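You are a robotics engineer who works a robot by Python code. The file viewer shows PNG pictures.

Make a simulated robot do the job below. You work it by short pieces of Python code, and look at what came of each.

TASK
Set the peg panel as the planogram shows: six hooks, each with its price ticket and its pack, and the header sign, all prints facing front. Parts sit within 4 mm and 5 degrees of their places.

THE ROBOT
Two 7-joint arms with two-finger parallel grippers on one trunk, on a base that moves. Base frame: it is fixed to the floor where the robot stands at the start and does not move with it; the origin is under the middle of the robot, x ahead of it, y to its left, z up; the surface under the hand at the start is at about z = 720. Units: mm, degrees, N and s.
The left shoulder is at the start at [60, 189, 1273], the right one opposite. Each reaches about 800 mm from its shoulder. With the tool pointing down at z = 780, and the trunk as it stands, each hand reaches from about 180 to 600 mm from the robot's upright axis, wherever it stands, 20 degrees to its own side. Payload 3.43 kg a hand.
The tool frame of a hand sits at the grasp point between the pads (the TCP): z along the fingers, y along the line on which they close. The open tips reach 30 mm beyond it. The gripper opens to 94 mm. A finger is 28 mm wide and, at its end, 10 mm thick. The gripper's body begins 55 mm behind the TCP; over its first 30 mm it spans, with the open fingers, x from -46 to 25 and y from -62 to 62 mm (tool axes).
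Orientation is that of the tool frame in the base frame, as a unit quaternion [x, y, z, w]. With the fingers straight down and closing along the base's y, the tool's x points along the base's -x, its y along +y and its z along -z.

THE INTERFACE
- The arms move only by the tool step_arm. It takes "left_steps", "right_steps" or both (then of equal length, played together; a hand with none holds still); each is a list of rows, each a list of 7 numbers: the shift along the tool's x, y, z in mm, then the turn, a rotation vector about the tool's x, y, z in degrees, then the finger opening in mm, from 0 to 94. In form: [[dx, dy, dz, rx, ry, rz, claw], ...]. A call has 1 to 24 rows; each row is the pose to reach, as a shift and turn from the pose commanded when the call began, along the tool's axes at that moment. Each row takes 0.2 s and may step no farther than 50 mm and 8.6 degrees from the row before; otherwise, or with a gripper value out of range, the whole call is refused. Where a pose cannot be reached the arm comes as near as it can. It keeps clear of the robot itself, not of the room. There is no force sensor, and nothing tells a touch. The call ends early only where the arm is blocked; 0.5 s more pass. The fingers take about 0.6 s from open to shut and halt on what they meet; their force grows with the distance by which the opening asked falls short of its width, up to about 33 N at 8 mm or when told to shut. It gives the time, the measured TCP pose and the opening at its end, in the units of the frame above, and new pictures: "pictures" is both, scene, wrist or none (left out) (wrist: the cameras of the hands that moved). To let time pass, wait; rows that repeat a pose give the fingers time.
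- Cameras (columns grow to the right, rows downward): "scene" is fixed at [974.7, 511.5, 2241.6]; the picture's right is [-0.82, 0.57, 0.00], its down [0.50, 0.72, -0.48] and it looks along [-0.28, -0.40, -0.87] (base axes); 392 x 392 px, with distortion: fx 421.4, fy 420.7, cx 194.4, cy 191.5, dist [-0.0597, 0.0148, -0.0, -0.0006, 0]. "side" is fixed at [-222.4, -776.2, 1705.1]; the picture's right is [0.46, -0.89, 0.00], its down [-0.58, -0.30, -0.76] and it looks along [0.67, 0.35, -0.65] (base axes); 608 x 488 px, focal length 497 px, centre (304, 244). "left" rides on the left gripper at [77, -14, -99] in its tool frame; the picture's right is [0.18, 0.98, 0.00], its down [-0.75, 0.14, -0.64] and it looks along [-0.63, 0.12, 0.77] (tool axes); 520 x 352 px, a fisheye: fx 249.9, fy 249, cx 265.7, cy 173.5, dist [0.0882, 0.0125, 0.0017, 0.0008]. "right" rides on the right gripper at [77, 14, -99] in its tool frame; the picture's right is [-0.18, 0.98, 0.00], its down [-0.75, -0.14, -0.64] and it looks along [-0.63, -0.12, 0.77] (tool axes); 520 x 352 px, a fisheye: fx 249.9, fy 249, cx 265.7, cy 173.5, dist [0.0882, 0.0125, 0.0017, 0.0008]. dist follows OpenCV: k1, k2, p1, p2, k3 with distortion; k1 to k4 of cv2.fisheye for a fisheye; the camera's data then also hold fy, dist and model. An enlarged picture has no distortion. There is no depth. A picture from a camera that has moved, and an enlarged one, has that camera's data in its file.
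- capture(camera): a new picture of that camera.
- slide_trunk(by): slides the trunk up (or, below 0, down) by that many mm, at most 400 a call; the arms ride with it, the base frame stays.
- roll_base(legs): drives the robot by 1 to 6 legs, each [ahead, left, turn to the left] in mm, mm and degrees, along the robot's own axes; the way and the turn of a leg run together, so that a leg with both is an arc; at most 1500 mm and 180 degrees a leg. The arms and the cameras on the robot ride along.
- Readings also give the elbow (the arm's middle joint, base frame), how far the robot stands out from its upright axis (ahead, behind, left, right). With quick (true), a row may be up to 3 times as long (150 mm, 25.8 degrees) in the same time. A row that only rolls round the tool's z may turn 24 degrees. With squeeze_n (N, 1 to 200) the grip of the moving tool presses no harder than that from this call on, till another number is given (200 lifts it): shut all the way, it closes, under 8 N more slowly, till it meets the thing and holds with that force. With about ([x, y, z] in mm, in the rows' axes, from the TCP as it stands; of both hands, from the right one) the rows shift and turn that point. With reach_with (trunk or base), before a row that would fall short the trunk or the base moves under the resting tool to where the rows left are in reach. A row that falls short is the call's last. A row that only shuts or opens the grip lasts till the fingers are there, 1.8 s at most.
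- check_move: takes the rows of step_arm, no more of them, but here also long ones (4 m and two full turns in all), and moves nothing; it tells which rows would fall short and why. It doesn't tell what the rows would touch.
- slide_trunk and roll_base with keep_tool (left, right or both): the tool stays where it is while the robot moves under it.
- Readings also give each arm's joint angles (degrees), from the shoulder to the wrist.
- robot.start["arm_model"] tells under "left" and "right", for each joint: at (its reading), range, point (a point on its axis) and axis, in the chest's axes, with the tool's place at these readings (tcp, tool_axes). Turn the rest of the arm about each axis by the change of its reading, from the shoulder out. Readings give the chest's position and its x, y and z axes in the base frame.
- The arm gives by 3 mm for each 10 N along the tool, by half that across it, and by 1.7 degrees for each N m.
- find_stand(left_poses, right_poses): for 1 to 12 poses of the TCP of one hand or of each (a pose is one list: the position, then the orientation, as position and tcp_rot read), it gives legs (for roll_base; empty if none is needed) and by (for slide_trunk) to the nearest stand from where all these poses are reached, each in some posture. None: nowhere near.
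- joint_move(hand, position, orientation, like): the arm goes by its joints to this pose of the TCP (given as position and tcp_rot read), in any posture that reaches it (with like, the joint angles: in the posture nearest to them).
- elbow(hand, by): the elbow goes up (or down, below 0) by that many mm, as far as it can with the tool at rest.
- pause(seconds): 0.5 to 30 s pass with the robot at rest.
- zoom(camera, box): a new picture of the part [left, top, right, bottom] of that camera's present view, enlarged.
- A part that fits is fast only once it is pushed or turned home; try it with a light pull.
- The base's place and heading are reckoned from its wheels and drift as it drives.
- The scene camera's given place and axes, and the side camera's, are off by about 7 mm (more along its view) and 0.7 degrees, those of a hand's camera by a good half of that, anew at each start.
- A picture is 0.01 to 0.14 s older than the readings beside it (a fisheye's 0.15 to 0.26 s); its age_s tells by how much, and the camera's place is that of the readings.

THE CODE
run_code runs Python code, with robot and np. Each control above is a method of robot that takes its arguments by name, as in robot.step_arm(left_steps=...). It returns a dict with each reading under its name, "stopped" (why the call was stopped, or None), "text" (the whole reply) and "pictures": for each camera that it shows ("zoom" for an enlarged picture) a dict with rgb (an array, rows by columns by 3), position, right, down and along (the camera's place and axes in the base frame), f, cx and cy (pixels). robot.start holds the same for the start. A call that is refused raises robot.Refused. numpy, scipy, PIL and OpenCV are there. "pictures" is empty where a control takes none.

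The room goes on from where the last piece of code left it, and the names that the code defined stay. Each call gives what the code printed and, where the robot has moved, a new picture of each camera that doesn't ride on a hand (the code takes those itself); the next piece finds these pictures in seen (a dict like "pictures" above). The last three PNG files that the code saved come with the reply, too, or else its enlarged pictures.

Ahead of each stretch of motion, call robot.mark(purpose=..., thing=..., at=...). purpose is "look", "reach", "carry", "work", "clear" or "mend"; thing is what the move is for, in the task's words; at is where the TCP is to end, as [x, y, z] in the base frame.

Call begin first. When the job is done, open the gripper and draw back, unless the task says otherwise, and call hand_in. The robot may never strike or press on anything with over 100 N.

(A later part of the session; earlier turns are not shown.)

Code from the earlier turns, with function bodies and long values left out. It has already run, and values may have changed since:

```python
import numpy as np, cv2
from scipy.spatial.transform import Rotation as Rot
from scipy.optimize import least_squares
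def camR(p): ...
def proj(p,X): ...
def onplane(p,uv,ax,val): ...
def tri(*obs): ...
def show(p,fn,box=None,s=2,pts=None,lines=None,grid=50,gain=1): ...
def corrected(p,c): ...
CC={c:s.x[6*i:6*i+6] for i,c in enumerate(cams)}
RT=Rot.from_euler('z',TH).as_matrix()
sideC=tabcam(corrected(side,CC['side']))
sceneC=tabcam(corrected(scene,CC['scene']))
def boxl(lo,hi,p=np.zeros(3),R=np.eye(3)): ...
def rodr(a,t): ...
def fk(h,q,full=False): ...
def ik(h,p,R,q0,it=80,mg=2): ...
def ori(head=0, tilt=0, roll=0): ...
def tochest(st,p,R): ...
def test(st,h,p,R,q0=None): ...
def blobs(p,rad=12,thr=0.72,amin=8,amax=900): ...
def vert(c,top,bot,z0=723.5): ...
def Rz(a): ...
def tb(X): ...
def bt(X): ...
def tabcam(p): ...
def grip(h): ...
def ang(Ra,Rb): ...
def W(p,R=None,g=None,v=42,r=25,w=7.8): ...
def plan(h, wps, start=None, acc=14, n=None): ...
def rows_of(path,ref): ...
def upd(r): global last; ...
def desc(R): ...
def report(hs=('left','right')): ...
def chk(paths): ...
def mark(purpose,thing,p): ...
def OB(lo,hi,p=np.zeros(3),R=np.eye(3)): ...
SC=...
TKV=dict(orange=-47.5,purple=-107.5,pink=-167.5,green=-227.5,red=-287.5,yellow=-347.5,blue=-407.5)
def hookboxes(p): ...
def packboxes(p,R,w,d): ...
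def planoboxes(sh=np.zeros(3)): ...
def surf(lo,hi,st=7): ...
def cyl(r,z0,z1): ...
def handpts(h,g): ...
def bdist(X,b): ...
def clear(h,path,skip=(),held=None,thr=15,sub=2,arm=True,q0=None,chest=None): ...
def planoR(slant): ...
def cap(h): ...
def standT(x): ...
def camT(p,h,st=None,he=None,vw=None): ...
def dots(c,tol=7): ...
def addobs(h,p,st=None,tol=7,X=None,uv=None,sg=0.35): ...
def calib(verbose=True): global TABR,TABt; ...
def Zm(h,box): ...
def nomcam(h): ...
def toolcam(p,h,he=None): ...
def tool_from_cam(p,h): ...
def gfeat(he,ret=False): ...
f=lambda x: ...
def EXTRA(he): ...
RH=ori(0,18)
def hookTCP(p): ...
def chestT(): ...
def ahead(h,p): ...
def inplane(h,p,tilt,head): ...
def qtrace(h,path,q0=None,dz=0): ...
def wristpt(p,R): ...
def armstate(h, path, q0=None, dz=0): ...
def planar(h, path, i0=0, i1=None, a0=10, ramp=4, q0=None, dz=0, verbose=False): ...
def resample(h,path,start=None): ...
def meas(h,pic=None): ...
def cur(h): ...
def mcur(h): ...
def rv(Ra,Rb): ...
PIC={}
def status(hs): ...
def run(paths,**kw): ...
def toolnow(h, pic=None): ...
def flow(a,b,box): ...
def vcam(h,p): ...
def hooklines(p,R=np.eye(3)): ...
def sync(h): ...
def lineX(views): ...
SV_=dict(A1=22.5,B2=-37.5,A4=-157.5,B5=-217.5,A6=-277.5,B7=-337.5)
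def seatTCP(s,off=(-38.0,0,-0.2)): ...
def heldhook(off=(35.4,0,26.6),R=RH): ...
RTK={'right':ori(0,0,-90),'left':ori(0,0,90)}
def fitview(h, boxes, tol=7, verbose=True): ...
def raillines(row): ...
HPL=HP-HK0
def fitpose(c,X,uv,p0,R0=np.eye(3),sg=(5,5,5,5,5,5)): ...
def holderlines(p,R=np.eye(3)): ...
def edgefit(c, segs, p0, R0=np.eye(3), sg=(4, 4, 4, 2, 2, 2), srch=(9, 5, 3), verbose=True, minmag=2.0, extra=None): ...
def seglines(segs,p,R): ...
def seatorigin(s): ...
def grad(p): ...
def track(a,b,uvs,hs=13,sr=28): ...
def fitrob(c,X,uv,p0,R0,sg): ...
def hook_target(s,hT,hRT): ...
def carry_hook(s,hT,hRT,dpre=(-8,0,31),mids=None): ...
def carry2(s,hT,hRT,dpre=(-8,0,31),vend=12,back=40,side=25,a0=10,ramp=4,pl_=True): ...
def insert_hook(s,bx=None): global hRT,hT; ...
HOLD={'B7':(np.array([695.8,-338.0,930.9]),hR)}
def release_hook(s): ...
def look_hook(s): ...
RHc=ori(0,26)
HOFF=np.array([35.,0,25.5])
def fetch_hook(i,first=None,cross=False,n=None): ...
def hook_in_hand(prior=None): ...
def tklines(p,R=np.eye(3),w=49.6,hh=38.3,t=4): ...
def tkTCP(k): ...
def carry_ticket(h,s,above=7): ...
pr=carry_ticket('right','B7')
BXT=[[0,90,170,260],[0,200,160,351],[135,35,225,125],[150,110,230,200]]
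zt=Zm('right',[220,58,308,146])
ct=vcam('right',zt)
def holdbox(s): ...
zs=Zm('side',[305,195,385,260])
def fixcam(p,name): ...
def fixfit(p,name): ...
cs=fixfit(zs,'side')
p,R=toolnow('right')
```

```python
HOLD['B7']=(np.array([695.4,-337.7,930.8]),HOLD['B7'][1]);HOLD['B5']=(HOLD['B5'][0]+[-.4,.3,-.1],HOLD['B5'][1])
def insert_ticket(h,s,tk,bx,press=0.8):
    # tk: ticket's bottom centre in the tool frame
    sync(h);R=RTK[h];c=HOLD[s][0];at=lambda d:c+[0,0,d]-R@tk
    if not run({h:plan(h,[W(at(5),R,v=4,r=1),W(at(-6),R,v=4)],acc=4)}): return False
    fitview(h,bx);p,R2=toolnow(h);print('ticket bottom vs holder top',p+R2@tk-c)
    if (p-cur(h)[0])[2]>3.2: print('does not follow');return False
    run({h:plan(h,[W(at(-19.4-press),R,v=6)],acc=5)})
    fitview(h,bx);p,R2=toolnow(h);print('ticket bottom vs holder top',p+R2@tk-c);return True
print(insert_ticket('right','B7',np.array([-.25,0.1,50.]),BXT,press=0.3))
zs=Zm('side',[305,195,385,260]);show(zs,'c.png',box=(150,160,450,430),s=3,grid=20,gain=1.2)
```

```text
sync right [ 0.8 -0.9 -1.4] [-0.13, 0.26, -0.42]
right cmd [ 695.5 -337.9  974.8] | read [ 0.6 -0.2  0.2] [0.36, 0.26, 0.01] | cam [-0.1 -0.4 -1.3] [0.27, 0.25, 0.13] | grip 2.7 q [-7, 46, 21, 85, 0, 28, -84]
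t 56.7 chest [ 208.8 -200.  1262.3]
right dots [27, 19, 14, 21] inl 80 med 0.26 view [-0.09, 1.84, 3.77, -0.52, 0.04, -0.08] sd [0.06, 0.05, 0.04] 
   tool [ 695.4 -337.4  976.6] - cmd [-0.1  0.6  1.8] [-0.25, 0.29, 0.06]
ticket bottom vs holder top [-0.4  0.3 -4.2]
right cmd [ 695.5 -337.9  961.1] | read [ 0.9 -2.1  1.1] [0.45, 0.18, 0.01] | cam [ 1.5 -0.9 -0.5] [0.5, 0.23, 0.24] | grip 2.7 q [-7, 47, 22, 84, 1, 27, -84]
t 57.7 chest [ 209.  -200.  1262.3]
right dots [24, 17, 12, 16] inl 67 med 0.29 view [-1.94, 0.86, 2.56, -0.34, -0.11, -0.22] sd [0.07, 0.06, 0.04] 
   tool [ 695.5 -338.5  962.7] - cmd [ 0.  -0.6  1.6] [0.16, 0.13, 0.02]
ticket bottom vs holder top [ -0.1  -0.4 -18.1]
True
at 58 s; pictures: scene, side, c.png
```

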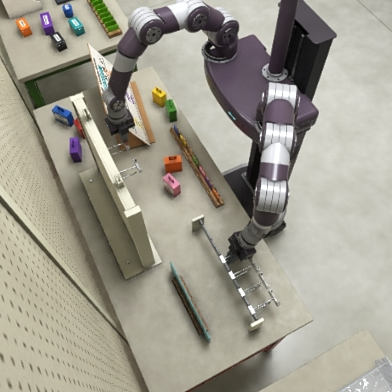

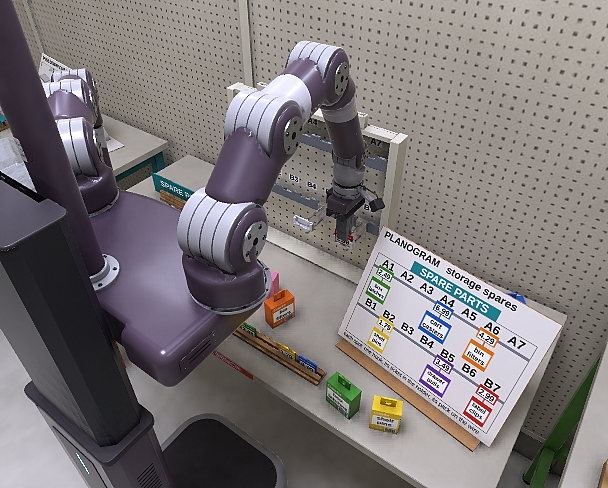

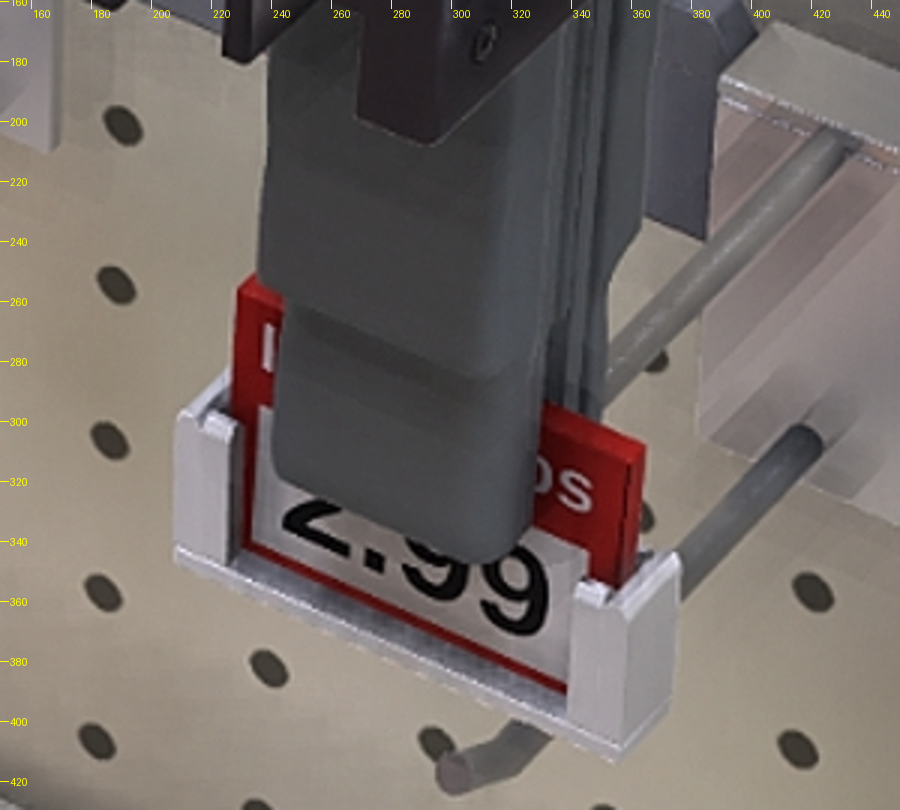

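```python
def tkTCP(k): return np.array([448.4,TKV[k],768.3-12+29.5-1.2])
def tkscene(s): SC['tk'+s]=[OB((-3,-25,-19),(3,25,16),HOLD[s][0])]
def fetch_ticket(h,k,first=None,start=None):
    g=tkTCP(k);R=RTK[h]
    return plan(h,(first or [])+[W(g+[0,0,115],R,24,r=45),W(g+[0,0,22],R,24,r=0),W(g,R,18,v=12)],start=start)+[(g,R,18.),(g,R,0.)]
def leave_ticket(h):
    p,R=cur(h);return [(p,R,20.)],(p,R,20.),[W(p+[0,0,32],R,24,v=18,r=12)]
tkscene('B7')
pre,st,first=leave_ticket('right');pr=pre+fetch_ticket('right','purple',first,st)
clear('right',pr[:-1],thr=12);r=chk({'right':pr})
if 'every row' in r['text']:
    mark('reach','price ticket for B5 (drawer pulls)',pr[-1][0]);run({'right':pr})
    fitview('right',[[0,180,100,280],[0,260,90,351]]);pgr=toolnow('right')[0]
    zt=Zm('right',[220,58,308,146]);show(toolcam(zt,'right'),'a.png',lines=boxl((-24.75,-1.8,768.3-pgr[2]+0 if False else pgr[2]-768.3),(24.75,1.8,pgr[2]-733.3)),gain=1.8,s=1.6)
    zs=Zm('side',[305,195,385,260]);show(zs,'c.png',box=(150,160,450,430),s=2.5,grid=20,gain=1.2)
```

```text
right clear: {('fing', 'hkB7'): (3.9, 0), ('fing', 'tkB7'): (6.9, 0), ('fing', 'tk_purple'): (6.4, 18), ('fing', 'strip'): (11.6, 18)} | ik err 0.0 q [-57.0, 65.0, 38.0, 75.0, -8.0, 2.0, -25.0]
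check: 20 rows; every row is in reach
right cmd [ 448.4 -109.7  784.6] | read [0.6 0.8 1.4] [0.12, 0.16, 0.17] | cam [ 0.4 -0.3  0.2] [0.19, 0.08, 0.25] | grip 2.7 q [-57, 66, 35, 78, 0, 0, -33]
t 62.6 chest [ 208.8 -198.9 1261.6]
right dots [11, 26] inl 37 med 0.14 view [0.03, 0.27, 1.13, -0.16, -0.19, 0.0] sd [0.35, 0.4, 0.43] 
   tool [ 449.1 -110.   785.8] - cmd [ 0.7 -0.3  1.2] [0.03, -0.11, 0.25]
at 63 s; pictures: scene, side, a.png, c.png
```

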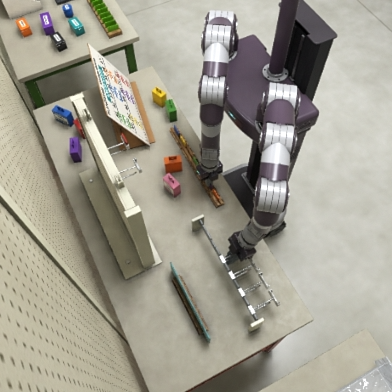

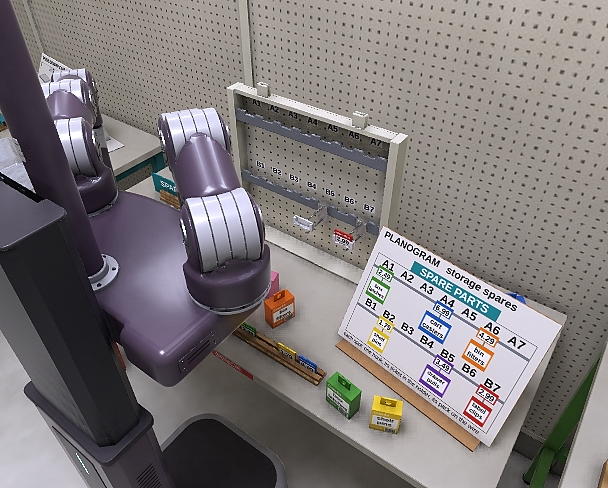

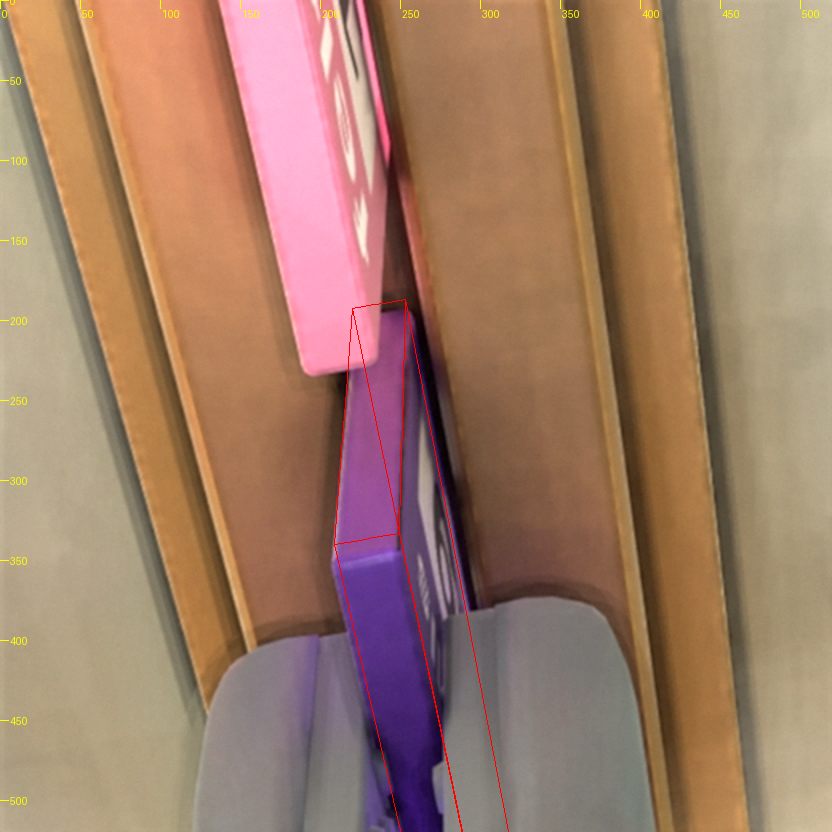

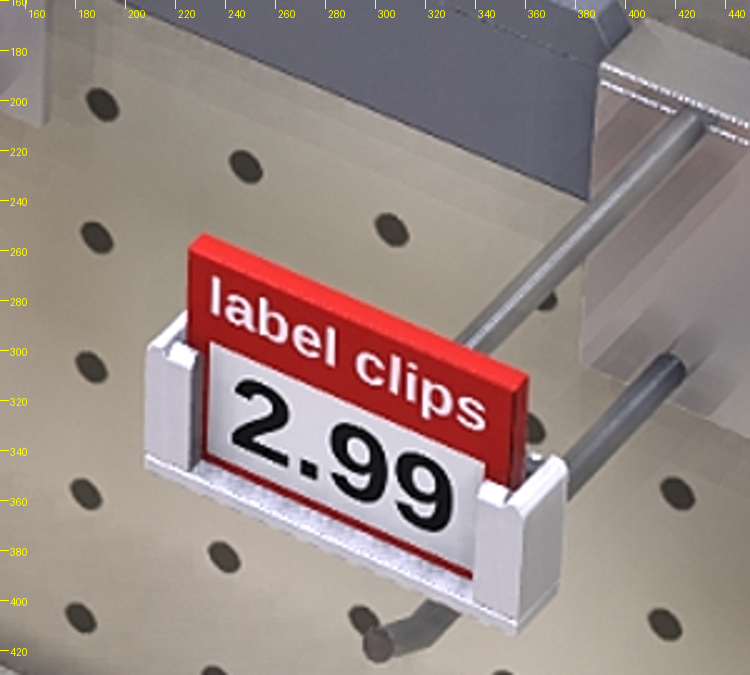

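```python
def tk_in_hand(h,z,top,zt):
    # top: pixel of the near top edge's middle; zt: its depth along the tool
    X=onplane(toolcam(z,h),top,2,zt);tk=np.array([X[0]-24.65,0.0,zt+35]);print('ticket in hand',tk,'y',round(X[1],2));return tk
tk=tk_in_hand('right',zt,(229,346.5),pgr[2]-768.3)
def carry_ticket(h,s,tk,above=8):
    p,R=cur(h);R=RTK[h];pre=HOLD[s][0]+[0,0,above]-R@tk
    wps=[W(p+[0,0,16],R,v=10,r=4),W(p+[5,0,125],R,r=45)]
    if s[0]=='A': wps+=[W([pre[0]-70,pre[1]*.85+p[1]*.15,pre[2]+10],R,r=35)]
    else: wps+=[W([pre[0]-45,pre[1]*.85+p[1]*.15,pre[2]+9],R,r=25)]
    return plan(h,wps+[W(pre,R,v=20)])
def view_ticket(h,s,tk,bx):
    fitview(h,bx);p,R=toolnow(h);z=Zm(h,[220,58,308,146] if h=='right' else [228,52,316,140]);c=vcam(h,z)
    print('ticket bottom vs holder top',p+R@tk-HOLD[s][0])
    show(c,'a.png',lines=holdbox(s)[:2]+boxl((tk[0]-24.7,-1.8,tk[2]-35),(tk[0]+24.7,1.8,tk[2]),p,R),gain=1.2,box=(120,20,400,420),s=2.4);return c
sync('right');del SC['tk_purple']
TKH=surf((-25,-2,17),(25,2,52.5),5)
pr=carry_ticket('right','B5',tk);clear('right',pr,held=TKH,thr=12);r=chk({'right':pr})
if 'every row' in r['text']:
    mark('carry','price ticket for B5 (drawer pulls)',HOLD['B5'][0]+[0,0,33]);run({'right':pr});ct=view_ticket('right','B5',tk,BXT)
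```

```text
ticket in hand [-0.8  0.  52.5] y -0.19
sync right [ 0.7 -0.3  1.2] [0.03, -0.11, 0.25]
right clear: {('held', 'strip'): (-2.5, 0), ('held', 'tk_orange'): (10.2, 0), ('held', 'tk_pink'): (9.7, 1.5), ('held', 'hkB5'): (7.1, 14)} | ik err 0.0 q [-22.0, 47.0, 20.0, 77.0, -0.0, 35.0, -68.0]
check: 15 rows; every row is in reach
right cmd [ 695.3 -218.6  991.6] | read [-0.8 -2.9 -1.1] [0.2, 0.24, 0.17] | cam [-0.6 -2.4 -1.6] [0.28, 0.18, 0.28] | grip 2.7 q [-22, 47, 20, 78, 0, 35, -69]
t 66.1 chest [ 209.8 -198.7 1261.8]
right dots [34, 18, 17, 23] inl 90 med 0.25 view [-3.18, 1.81, 1.65, -0.3, -0.05, -0.17] sd [0.07, 0.05, 0.03] 
   tool [ 691.9 -219.8  991.3] - cmd [-3.4 -1.2 -0.3] [-0.02, 0.13, 0.1]
ticket bottom vs holder top [-3.6 -1.2  7.7]
at 66 s; pictures: scene, side, a.png
```

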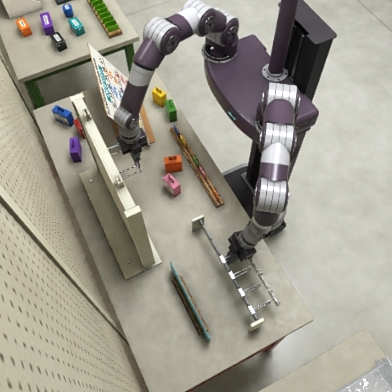

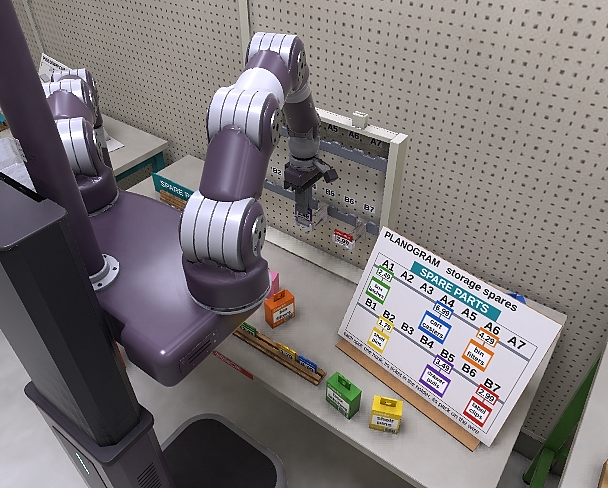

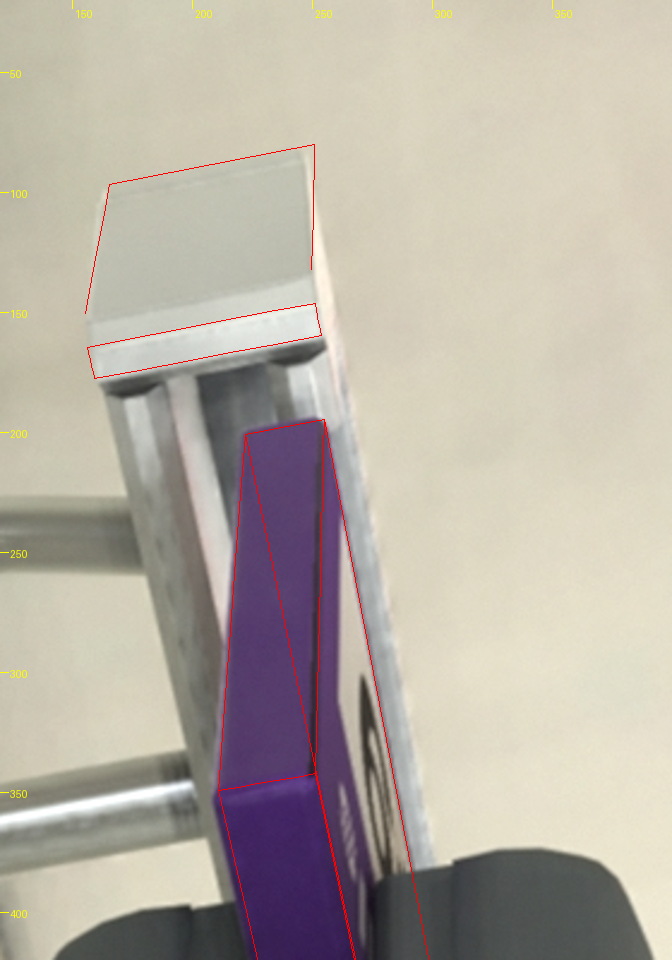

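```python
def insert_ticket(h,s,tk,bx,press=2.2):
    sync(h);R=RTK[h];c=HOLD[s][0];at=lambda d:c+[0,0,d]-R@tk
    rows=[(at(d),R,0.) for d in (6,3.5,0,-4,-7)]
    if not run({h:rows}): return False
    fitview(h,bx);p,R2=toolnow(h);print('ticket bottom vs holder top',p+R2@tk-c)
    if (p-cur(h)[0])[2]>3.5: print('does not follow');return False
    run({h:plan(h,[W(at(-19.4-press),R,v=6)],acc=5)})
    fitview(h,bx);p,R2=toolnow(h);print('ticket bottom vs holder top',p+R2@tk-c);return True
def sideview(p,fn='c.png',w=80,s=1.6):
    u,v=proj(sideC,p)[0];z=Zm('side',[u-w/2,v-w*.4,u+w/2,v+w*.4]);show(z,fn,s=s,gain=1.2,grid=0);return z
print(insert_ticket('right','B5',tk,BXT));sideview(HOLD['B5'][0]);
```

```text
sync right [-3.4 -1.2 -0.3] [-0.02, 0.13, 0.1]
right cmd [ 695.3 -218.6  976.6] | read [ 3.1 -0.9  3.6] [0.29, 0.17, -0.15] | cam [ 2.3 -1.8  3.4] [0.38, 0.2, -0.18] | grip 2.7 q [-21, 49, 20, 76, 0, 35, -69]
t 67.3 chest [ 207.5 -200.  1260.5]
right dots [29, 16, 16, 22] inl 78 med 0.27 view [-0.53, 2.06, 2.92, -0.34, -0.21, -0.2] sd [0.07, 0.05, 0.03] 
   tool [ 697.7 -219.   982.4] - cmd [ 2.4 -0.4  5.9] [0.03, -0.01, -0.38]
ticket bottom vs holder top [ 2.4 -0.3 -1.1]
does not follow
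False
at 67 s; pictures: scene, side, c.png
```

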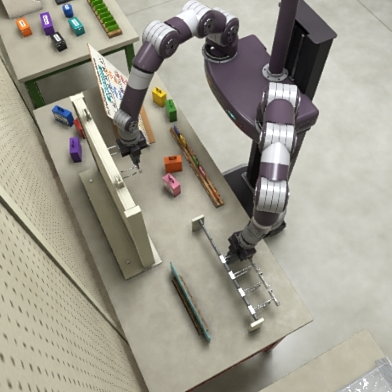

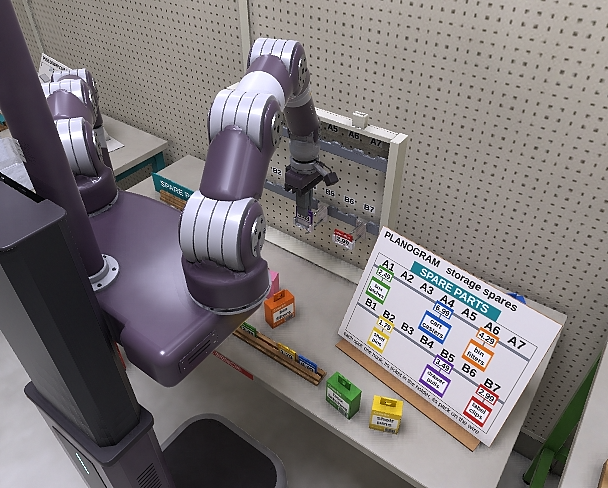

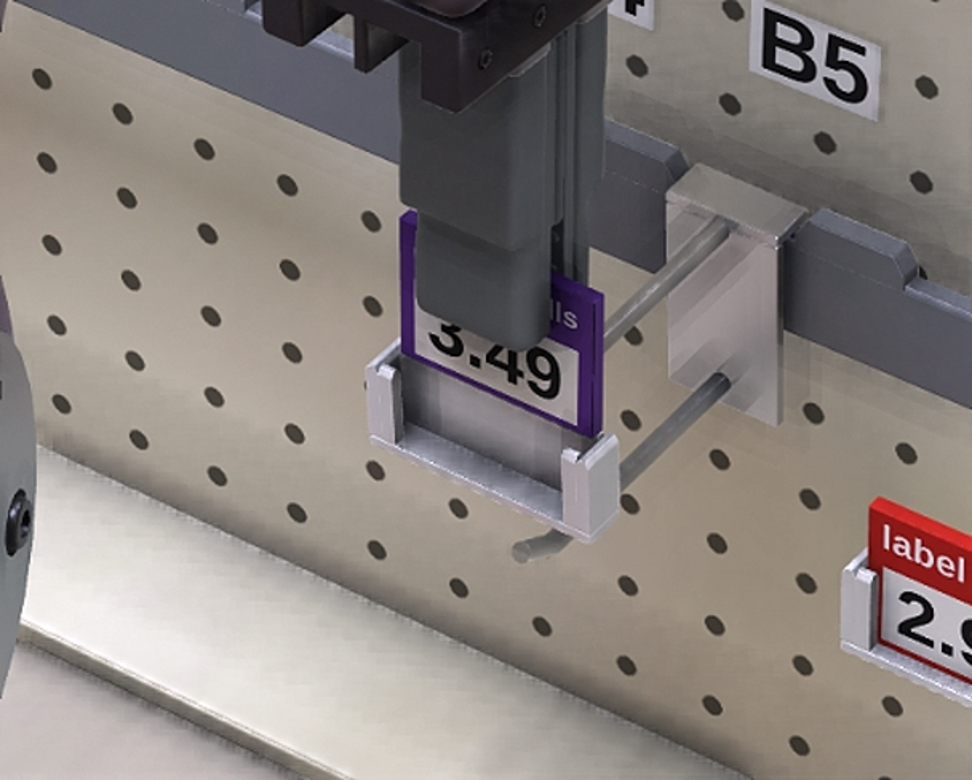

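```python
def settle(): upd(robot.pause(seconds=0.5))
print(PIC['right']['age_s']);settle();status(['right']);ct=view_ticket('right','B5',tk,BXT)
```

```text
0.248
right cmd [ 695.3 -218.6  976.6] | read [ 3.3 -0.7  3.6] [0.2, 0.25, -0.31] | cam [ 4.4 -2.   2.9] [0.17, 0.17, -0.25] | grip 2.7 q [-22, 49, 20, 76, 0, 35, -69]
t 67.8 chest [ 207.5 -199.9 1260.4]
right dots [29, 17, 16, 22] inl 80 med 0.25 view [-2.49, 2.19, 1.93, -0.16, -0.18, -0.13] sd [0.07, 0.05, 0.03] 
   tool [ 697.7 -218.7  981.2] - cmd [ 2.4 -0.1  4.6] [0.02, -0.01, -0.38]
ticket bottom vs holder top [ 2.4 -0.1 -2.4]
at 68 s; pictures: scene, side, a.png
```

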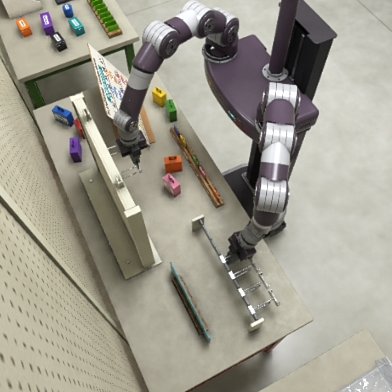

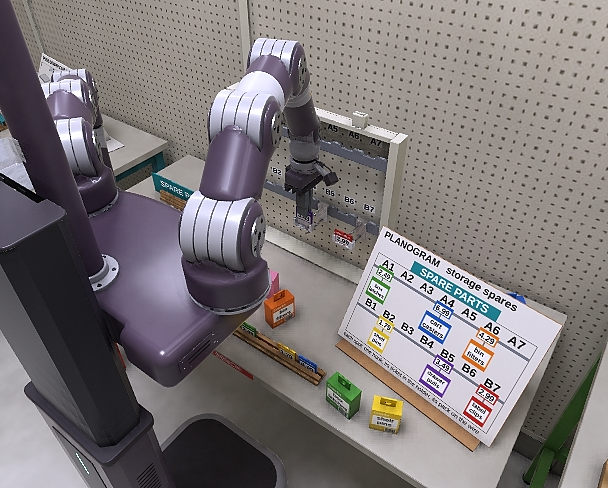

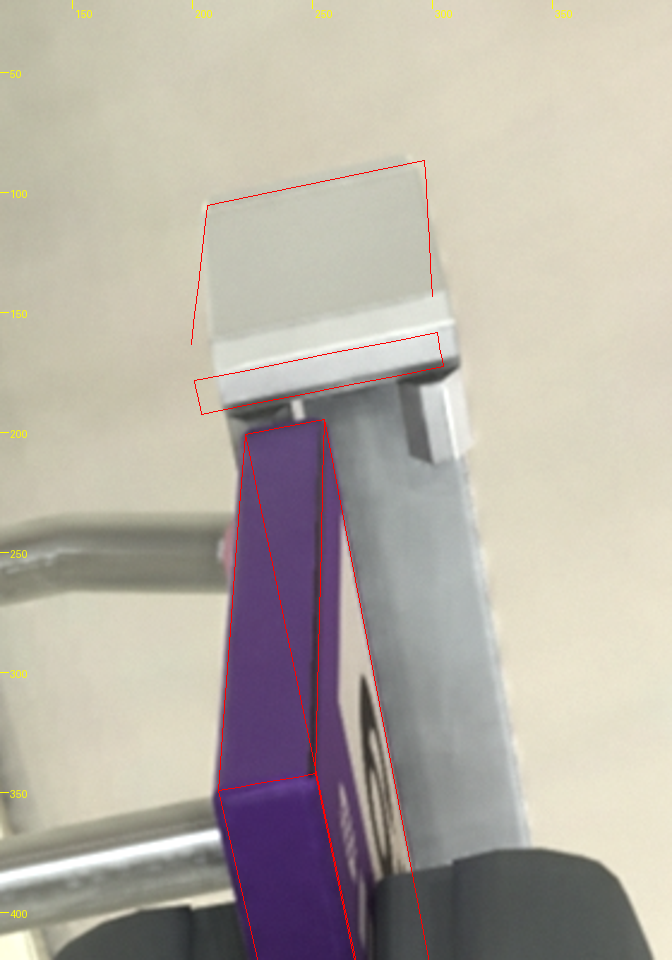

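```python
p,R=cur('right');mark('mend','price ticket for B5 (drawer pulls)',p+[-2.4,0,-12])
Rn=Rot.from_rotvec(np.radians([0,0,.38])).as_matrix()@R
run({'right':[(p+[-.5,0,7.5],R,0.),(p+[-2.4,0,8],Rn,0.),(p+[-2.4,0,5],Rn,0.),(p+[-2.4,0,1],Rn,0.)]})
settle();ct=view_ticket('right','B5',tk,BXT)
```

```text
right cmd [ 692.9 -218.6  977.6] | read [ 4.   0.7 -1.1] [0.14, -0.0, -0.21] | cam [ 3.4 -1.2 -1.6] [0.12, 0.02, -0.2] | grip 2.7 q [-22, 49, 20, 77, 0, 34, -68]
t 69.0 chest [ 209.1 -200.1 1261.1]
right dots [31, 14, 15, 22] inl 81 med 0.25 view [-1.34, 1.37, 2.72, -0.21, -0.16, -0.06] sd [0.06, 0.05, 0.03] 
   tool [ 695.  -217.6  977.2] - cmd [ 2.1  1.  -0.4] [-0.16, -0.05, -0.35]
ticket bottom vs holder top [-0.3  0.9 -6.4]
at 70 s; pictures: scene, side, a.png
```

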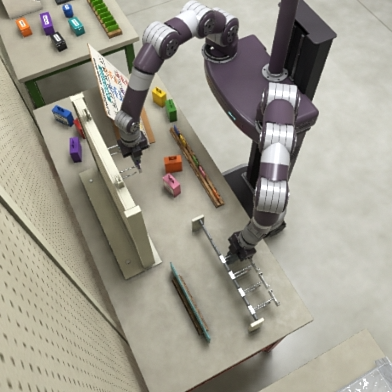

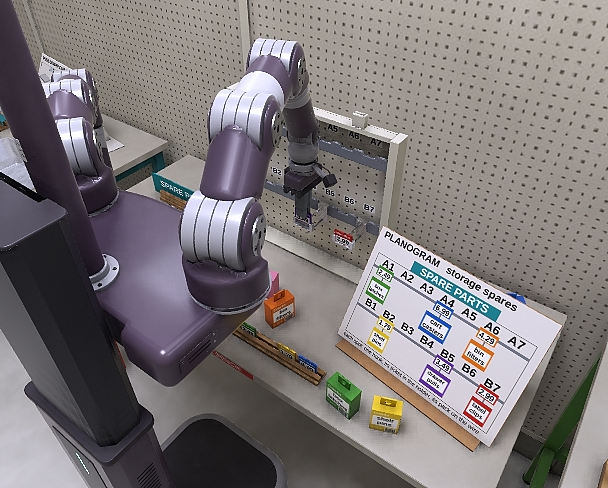

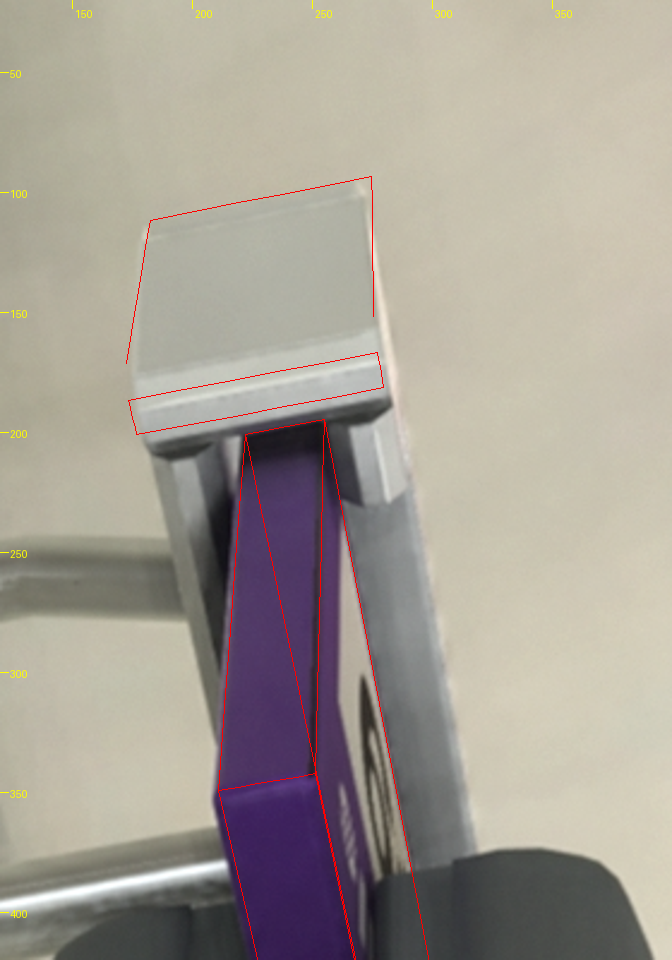

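```python
sync('right');p,R=cur('right');mark('carry','price ticket for B5 (drawer pulls)',p+[0,0,-13.6])
run({'right':plan('right',[W(p+[.2,-.3,-13.6],R,v=6)],acc=5)});sideview(HOLD['B5'][0]);tkscene('B5')
pre,st,first=leave_ticket('right');pr=pre+fetch_ticket('right','yellow',first,st)
q=clear('right',pr[:-1],thr=12)
for s in ('B2',):
    p0=tkTCP('yellow');p1_=np.array([695.4,SV_[s],930.8+8+52.5]);path=[(p0+(p1_-p0)*t,RTK['right'],0) for t in np.linspace(0,1,10)]
    print(s,[round(x[0]) for x in armstate('right',path,q0=q)])
    r=chk({'right':pr[:-2]+path})
```

```text
sync right [ 2.1  1.  -0.4] [-0.16, -0.05, -0.35]
right cmd [ 695.2 -217.9  963.6] | read [ 1.5 -1.4 -1.1] [0.3, 0.04, 0.14] | cam [ 1.4 -0.6 -1.6] [0.26, 0.19, 0.12] | grip 2.7 q [-22, 51, 20, 75, 0, 33, -69]
t 70.4 chest [ 209.  -200.2 1261.2]
right clear: {('fing', 'hkB5'): (3.9, 0), ('fing', 'tkB5'): (6.9, 0), ('fing', 'tk_yellow'): (6.4, 16), ('fing', 'strip'): (11.6, 16)} | ik err 0.0 q [-12.0, 37.0, 92.0, 61.0, 1.0, -10.0, -78.0]
B2 [-10, -3, 4, 12, 20, 28, 37, 45, 55, 66]
check: 26 rows; every row is in reach
at 70 s; pictures: scene, side, c.png
```

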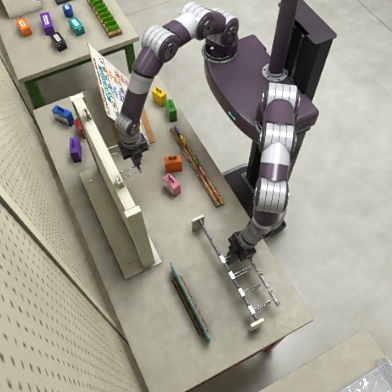

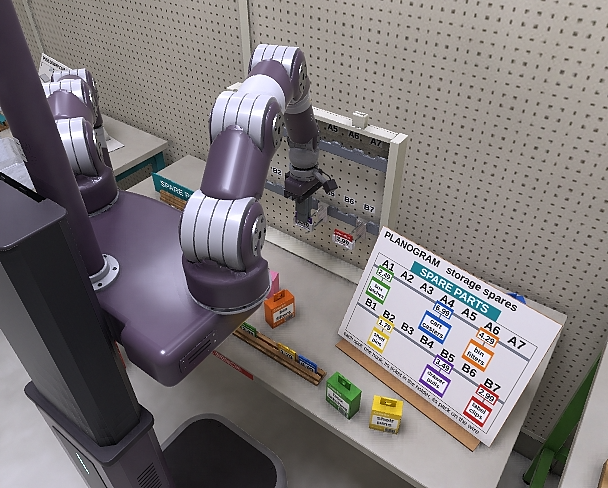

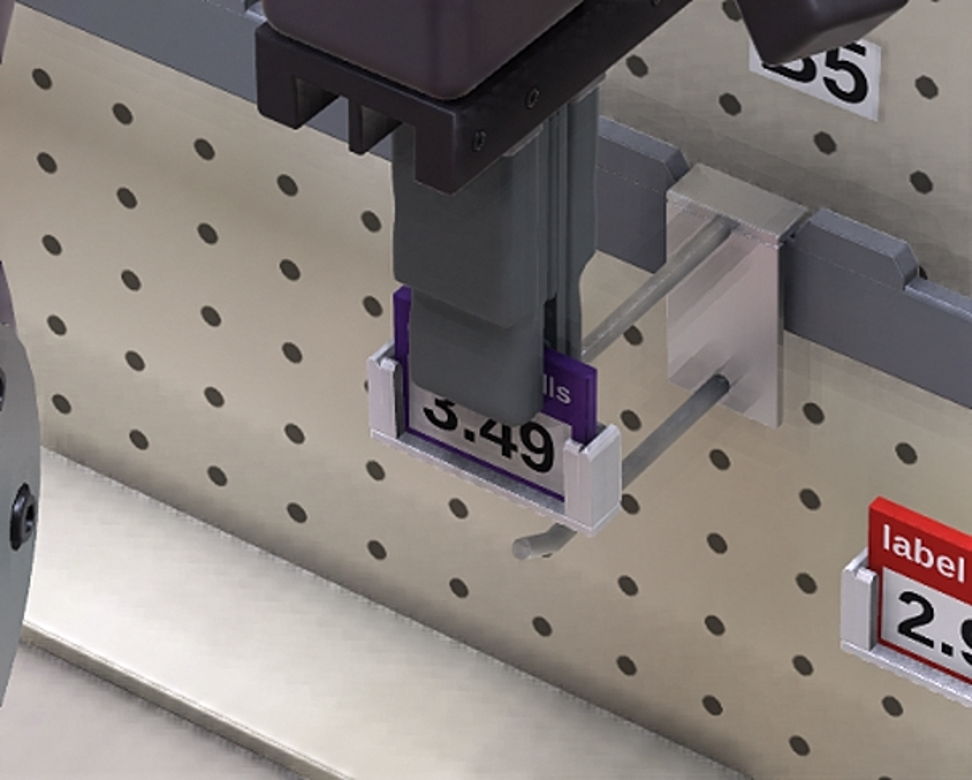

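```python
hT,hRT,z=hook_in_hand()
del SC['hook2']
def carry_hook(s,hT,hRT,dpre=(-8,0,31),cross=False,back=50):
    p,R=cur('left');tp,tR=hook_target(s,hT,hRT);pre=tp+dpre
    mid=pre+[-back,np.clip(0.25*(p[1]-pre[1]),-60,60),0]
    path=plan('left',[W(p+[0,0,28],R,v=9,r=4),W(p+[-3,0,100],R,v=30,r=30),W(mid,tR,r=35),W(pre,tR,v=20)])
    if cross:
        i0=next(i for i,x in enumerate(path) if x[0][2]>p[2]+70);path=resample('left',planar('left',path,i0=i0,verbose=True))
    return path
HH=heldhook(HOFF,RHc)
pl=carry_hook('B2',hT,hRT);clear('left',pl,held=HH,thr=12)
pre,st,first=leave_ticket('right');pr=pre+fetch_ticket('right','yellow',first,st)
r=chk({'left':pl,'right':pr})
if 'every row' in r['text']:
    mark('carry','hook for B2',hook_target('B2',hT,hRT)[0]);run({'left':pl,'right':pr});settle()
    BXH2=[[370,95,500,215],[400,225,519,351],[210,20,380,110],[60,70,190,195]]
    fitview('left',BXH2);hT,hRT,z=hook_in_hand((hT,hRT));show(vcam('left',z),'a.png',s=1.5,gain=1.3,lines=raillines('B'),pts=(HPL@hRT.T+hT)@toolnow('left')[1].T+toolnow('left')[0])
    fitview('right',[[0,180,100,280],[0,260,90,351]]);pgr=toolnow('right')[0]
    zt=Zm('right',[220,58,308,146]);show(toolcam(zt,'right'),'b.png',lines=boxl((-24.75,-1.8,pgr[2]-768.3),(24.75,1.8,pgr[2]-733.3)),gain=1.3,s=1.6)
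```

```text
hook in hand: offset [35.57, 0.19, 25.91] turn [0.16, 1.12, 0.06] match [0.91, 0.87, 0.7, 0.44, 0.75, 0.49, 0.92, 0.91, 0.37, 0.74, 0.91] res [3.9 3.9 0.6 1.  0.1 0.6 1.4 0.3]
left clear: {('held', 'rack'): (-2.6, 0), ('held', 'rails'): (5.7, 17)} | ik err 0.0 q [-4.0, 65.0, -4.0, 109.0, 5.0, -17.0, -1.0]
check: 18 rows; every row is in reach
["left joints allow a turn about the tool's z of: [170.0, -170.0]", "right joints allow a turn about the tool's z of: [250.0, -100.0]"]
left cmd [738.3 -37.4 930.7] | read [ 0.8  0.4 -1. ] [0.13, 0.23, 0.12] | cam [ 1.2 -0.8 -0.6] [0.24, 0.19, 0.01] | grip 8.5 q [-4, 71, -15, 115, 6, -17, -2]
right cmd [ 448.4 -349.7  784.6] | read [ 0.2 -3.2 -1.7] [0.51, 0.43, 0.17] | cam [ 0.6 -3.6 -2.1] [0.48, 0.42, 0.26] | grip 2.7 q [-11, 42, 83, 68, -2, -13, -78]
t 75.6 chest [ 207.9 -201.3 1262.9]
left dots [0, 0, 24, 30] inl 54 med 0.16 view [-1.39, 0.92, 0.55, -0.16, 0.03, 0.05] sd [0.1, 0.1, 0.11] 
   tool [738.  -37.3 930.5] - cmd [-0.3  0.1 -0.2] [0.06, 0.21, 0.08]
hook in hand: offset [35.5, 0.03, 25.69] turn [0.18, 1.24, 0.03] match [0.93, 0.88, 0.8, 0.72, 0.82, 0.73, 0.94, 0.91, 0.4, 0.56, 0.71] res [1.4 3.5 1.3 0.1 0.4 0.7 0.9 0.6 2.4 0.6]
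right dots [14, 46] inl 60 med 0.12 view [0.22, 0.9, 0.86, -0.19, -0.19, 0.01] sd [0.34, 0.28, 0.28] 
   tool [ 449.5 -352.8  783.1] - cmd [ 1.1 -3.1 -1.5] [0.29, 0.24, 0.27]
at 76 s; pictures: scene, side, a.png, b.png
```

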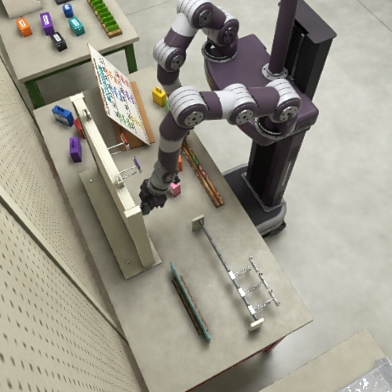

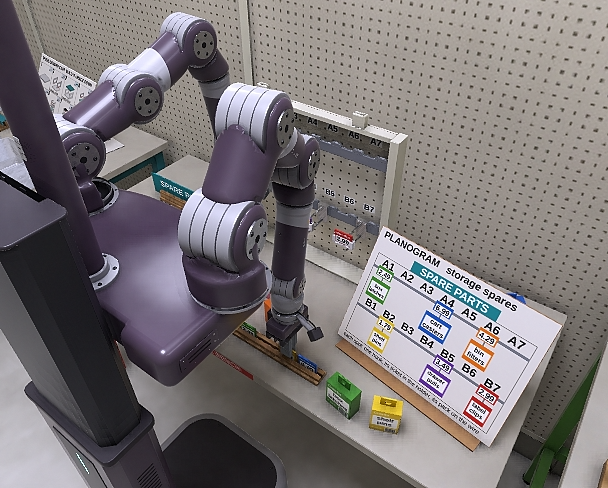

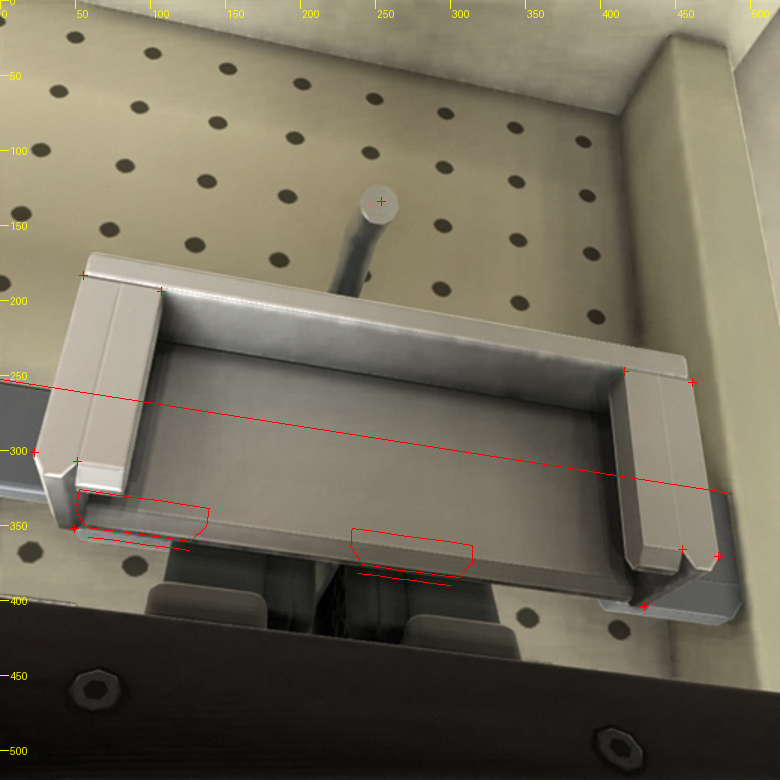

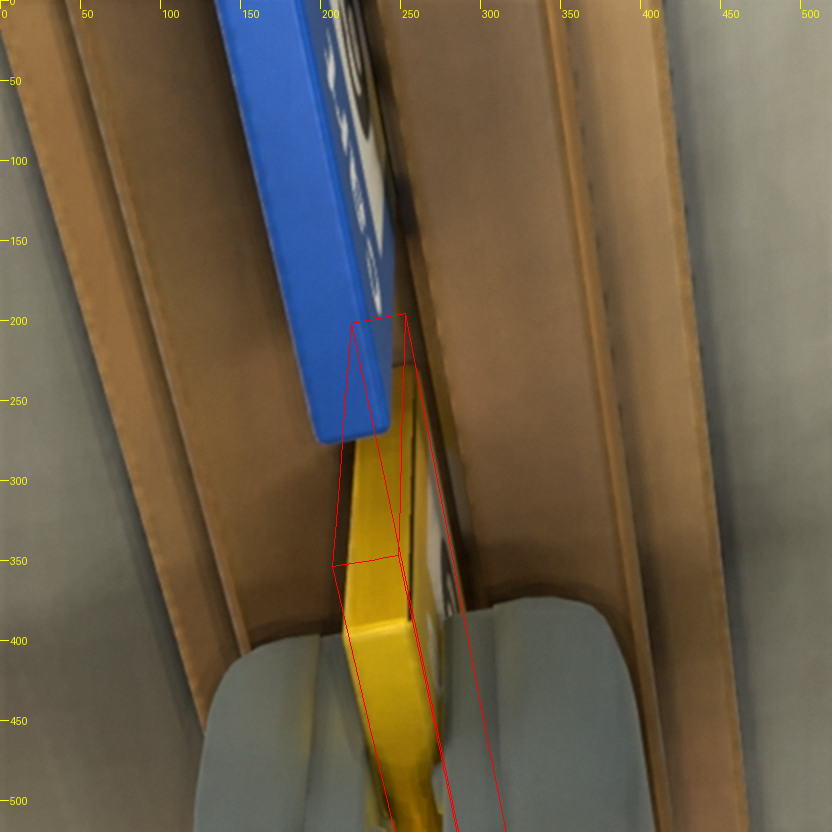

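```python
tk=tk_in_hand('right',zt,(236,389.5),pgr[2]-768.3)
def insert_hook(s,bx=None):
    global hT,hRT
    bx=bx or BXH2
    sync('left');tp,tR=hook_target(s,hT,hRT);tp=tp+[0,-.3,0];mark('carry','hook for '+s,tp)
    if not run({'left':plan('left',[W(tp+[.1,0,30],tR,v=7,r=1),W(tp+[.1,0,11],tR,v=6)],acc=5)}): return False
    fitview('left',bx);p,R=toolnow('left');e=p-cur('left')[0]
    if e[2]>4: print('does not follow');return False
    mark('work','hook for '+s+' (press home)',tp)
    run({'left':plan('left',[W(tp+[0,0,-2.4],tR,v=5)],acc=5)})
    fitview('left',bx);p,R=toolnow('left');hT,hRT,z=hook_in_hand((hT,hRT));o=p+R@hT;print('hook origin',o,'off seat',o-seatorigin(s),rv(R@hRT,np.eye(3)))
    show(vcam('left',z),'b.png',s=1.2,gain=1.3,lines=raillines(s[0]))
    return abs(o[2]-seatorigin(s)[2])<1.5
def release_hook(s):
    p,R=cur('left');p1_=p+[0,0,2.4];up=p1_-R[:,2]*85
    mark('clear','hook at '+s,up)
    run({'left':[(p1_,R,30.)]*2+plan('left',[W(up,RH if s[0]=='B' else R,34,v=28)],start=(p1_,R,30.))})
    fitview('left',[[180,130,330,210],[340,110,500,220],[210,40,380,130],[400,225,519,351],[60,70,190,195]])
    return look_hook(s)
if insert_hook('B2'): release_hook('B2')
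```

```text
ticket in hand [-3.6  0.  49.8] y -0.08
sync left [-0.3  0.1 -0.2] [0.06, 0.21, 0.08]
left cmd [746.5 -37.6 910.9] | read [ 0.2 -0.9  3. ] [-0.04, -0.25, 0.04] | cam [-0.6 -1.   3.5] [-0.02, -0.23, 0.02] | grip 8.5 q [-4, 74, -15, 111, 5, -18, -1]
t 77.6 chest [ 207.7 -201.9 1263.6]
left dots [0, 0, 19, 28] inl 47 med 0.17 view [-0.49, 0.75, -0.82, -0.09, 0.07, -0.01] sd [0.11, 0.11, 0.12] 
   tool [745.4 -38.  913.3] - cmd [-1.1 -0.4  2.5] [-0.12, -0.16, 0.01]
!!! t: 78.8
left_position: [732.5, -136.8, 908.2]
left_tcp_rot: [0.065, 0.969, -0.02, 0.237]
left_grip_width: 8.4
left_joint angles: [-3.6, 74.9, -14.4, 109.8, 4.4, -17.8, -0.5]
left_elbow: [563.0, -108.4, 1351.6]
right_position: [393.3, -407.4, 781.4]
right_tcp_rot: [-0.659, 0.753, 0.002, 0.003]
right_grip_width: 2.7
right_joint angles: [-11.1, 42.7, 83.0, 67.6, -1.6, -13.3, -77.8]
right_elbow: [427.0, -408.1, 1258.7]
left joints allow a turn about the tool's z of: [170.0, -170.0]
trunk travel left (down, up): [-833.0, 157.0]
robot x, y, heading: [176.7, -223.7, -8.3]
stands out: [566.0, 262.0, 266.0, 266.0]
chest position: [172.2, -222.4, 1260.7]
chest axes: [[0.99, -0.1409, 0.0019], [0.1409, 0.99, 0.0005], [-0.0019, -0.0002, 1.0]]
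left cmd [746.4 -37.6 897.5] | read [-0.  -0.9 13. ] [-0.15, -0.62, 0.13] | cam [-0.4 -2.3 15.2] [-0.18, -0.66, -0.02] | grip 8.4 q [-4, 75, -14, 110, 4, -18, 0]
t 78.8 chest [ 204.1 -200.9 1264.1]
left dots [0, 0, 19, 28] inl 47 med 0.18 view [-0.93, 1.4, -1.3, -0.06, -0.08, 0.1] sd [0.11, 0.11, 0.13] 
   tool [745.2 -38.3 911.5] - cmd [-1.3 -0.7 14. ] [-0.24, -0.74, 0.09]
hook in hand: offset [35.41, -0.0, 25.97] turn [0.52, 0.74, 0.03] match [0.95, 0.87, 0.83, 0.73, 0.65, 0.69, 0.94, 0.9, 0.44, 0.81, 0.52] res [0.7 3.2 0.6 0.3 1.7 2.1 0.4 0.3 2.5 0.4]
hook origin [779.9 -38.1 938.4] off seat [-1.7 -0.9 12.4] [0.1, -0.74, 0.09]
at 79 s; pictures: scene, side, b.png
```

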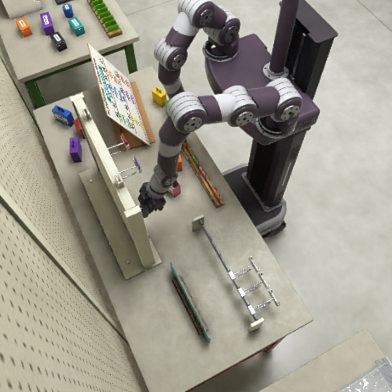

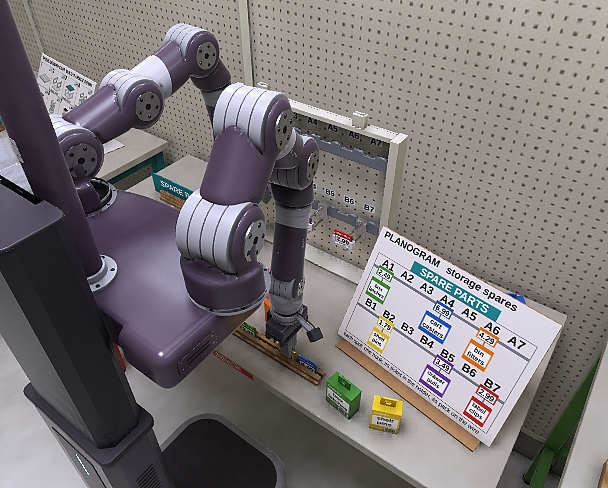

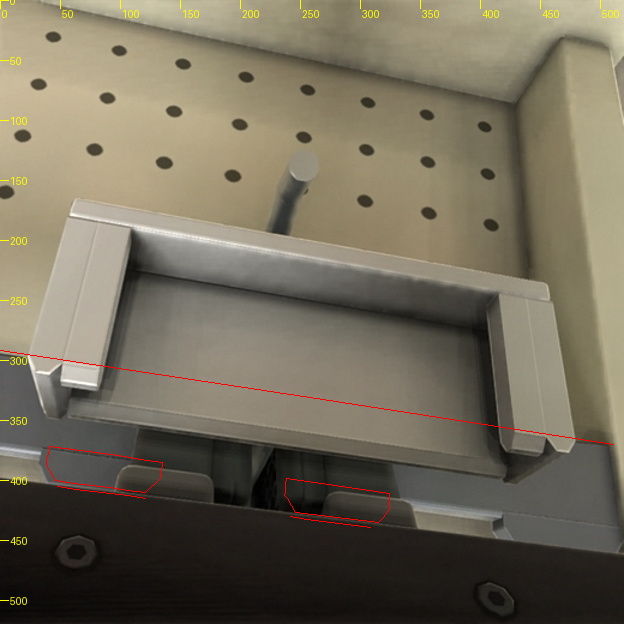

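```python
p,R=cur('left');pt,Rt=toolnow('left');mark('mend','hook for B2',p+[0,0,16])
dR=Rot.from_euler('y',1.3,degrees=True).as_matrix();o=p+R@hT
pn=o-dR@R@hT
run({'left':[(p+[0,0,10],R,0.),(pn+[0,0,16],dR@R,0.)]});settle()
fitview('left',BXH2);p,R=toolnow('left');hT,hRT,z=hook_in_hand((hT,hRT));o=p+R@hT;print('hook origin',o,'off seat',o-seatorigin('B2'),rv(R@hRT,np.eye(3)))
c=vcam('left',z);show(c,'a.png',box=(10,110,280,370),s=4,gain=1.3,grid=20);show(c,'b.png',box=(380,220,510,420),s=4,gain=1.3,grid=20)
print(proj(sceneC,[o]));zs=Zm('scene',[105,165,171,231]);show(zs,'c.png',s=2.5,gain=1.2)
```

```text
left cmd [745.8 -37.6 914.3] | read [ 0.  -1.1  0.8] [-0.14, -0.03, 0.04] | cam [ 0.4 -1.4  1.6] [-0.08, 0.03, 0.03] | grip 8.2 q [-4, 74, -14, 110, 5, -15, -1]
t 79.6 chest [ 207.8 -200.6 1264.3]
left dots [0, 0, 19, 29] inl 48 med 0.16 view [-1.28, 0.83, -0.47, -0.11, 0.02, 0.07] sd [0.11, 0.11, 0.12] 
   tool [744.9 -38.2 915.4] - cmd [-0.9 -0.6  1.1] [-0.18, 0.06, 0.1]
hook in hand: offset [35.33, 0.36, 27.88] turn [0.47, -0.23, 0.28] match [0.94, 0.89, 0.78, 0.73, 0.66, 0.65, 0.95, 0.91, 0.47, 0.79, 0.62] res [2.1 3.  2.2 0.2 0.5 0.6 0.3 0.4 1.6 0.4]
hook origin [780.6 -37.6 942.9] off seat [-1.  -0.4 16.9] [0.11, 0.38, 0.34]
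[[134.9 209.3]]
at 80 s; pictures: scene, side, a.png, b.png, c.png
```

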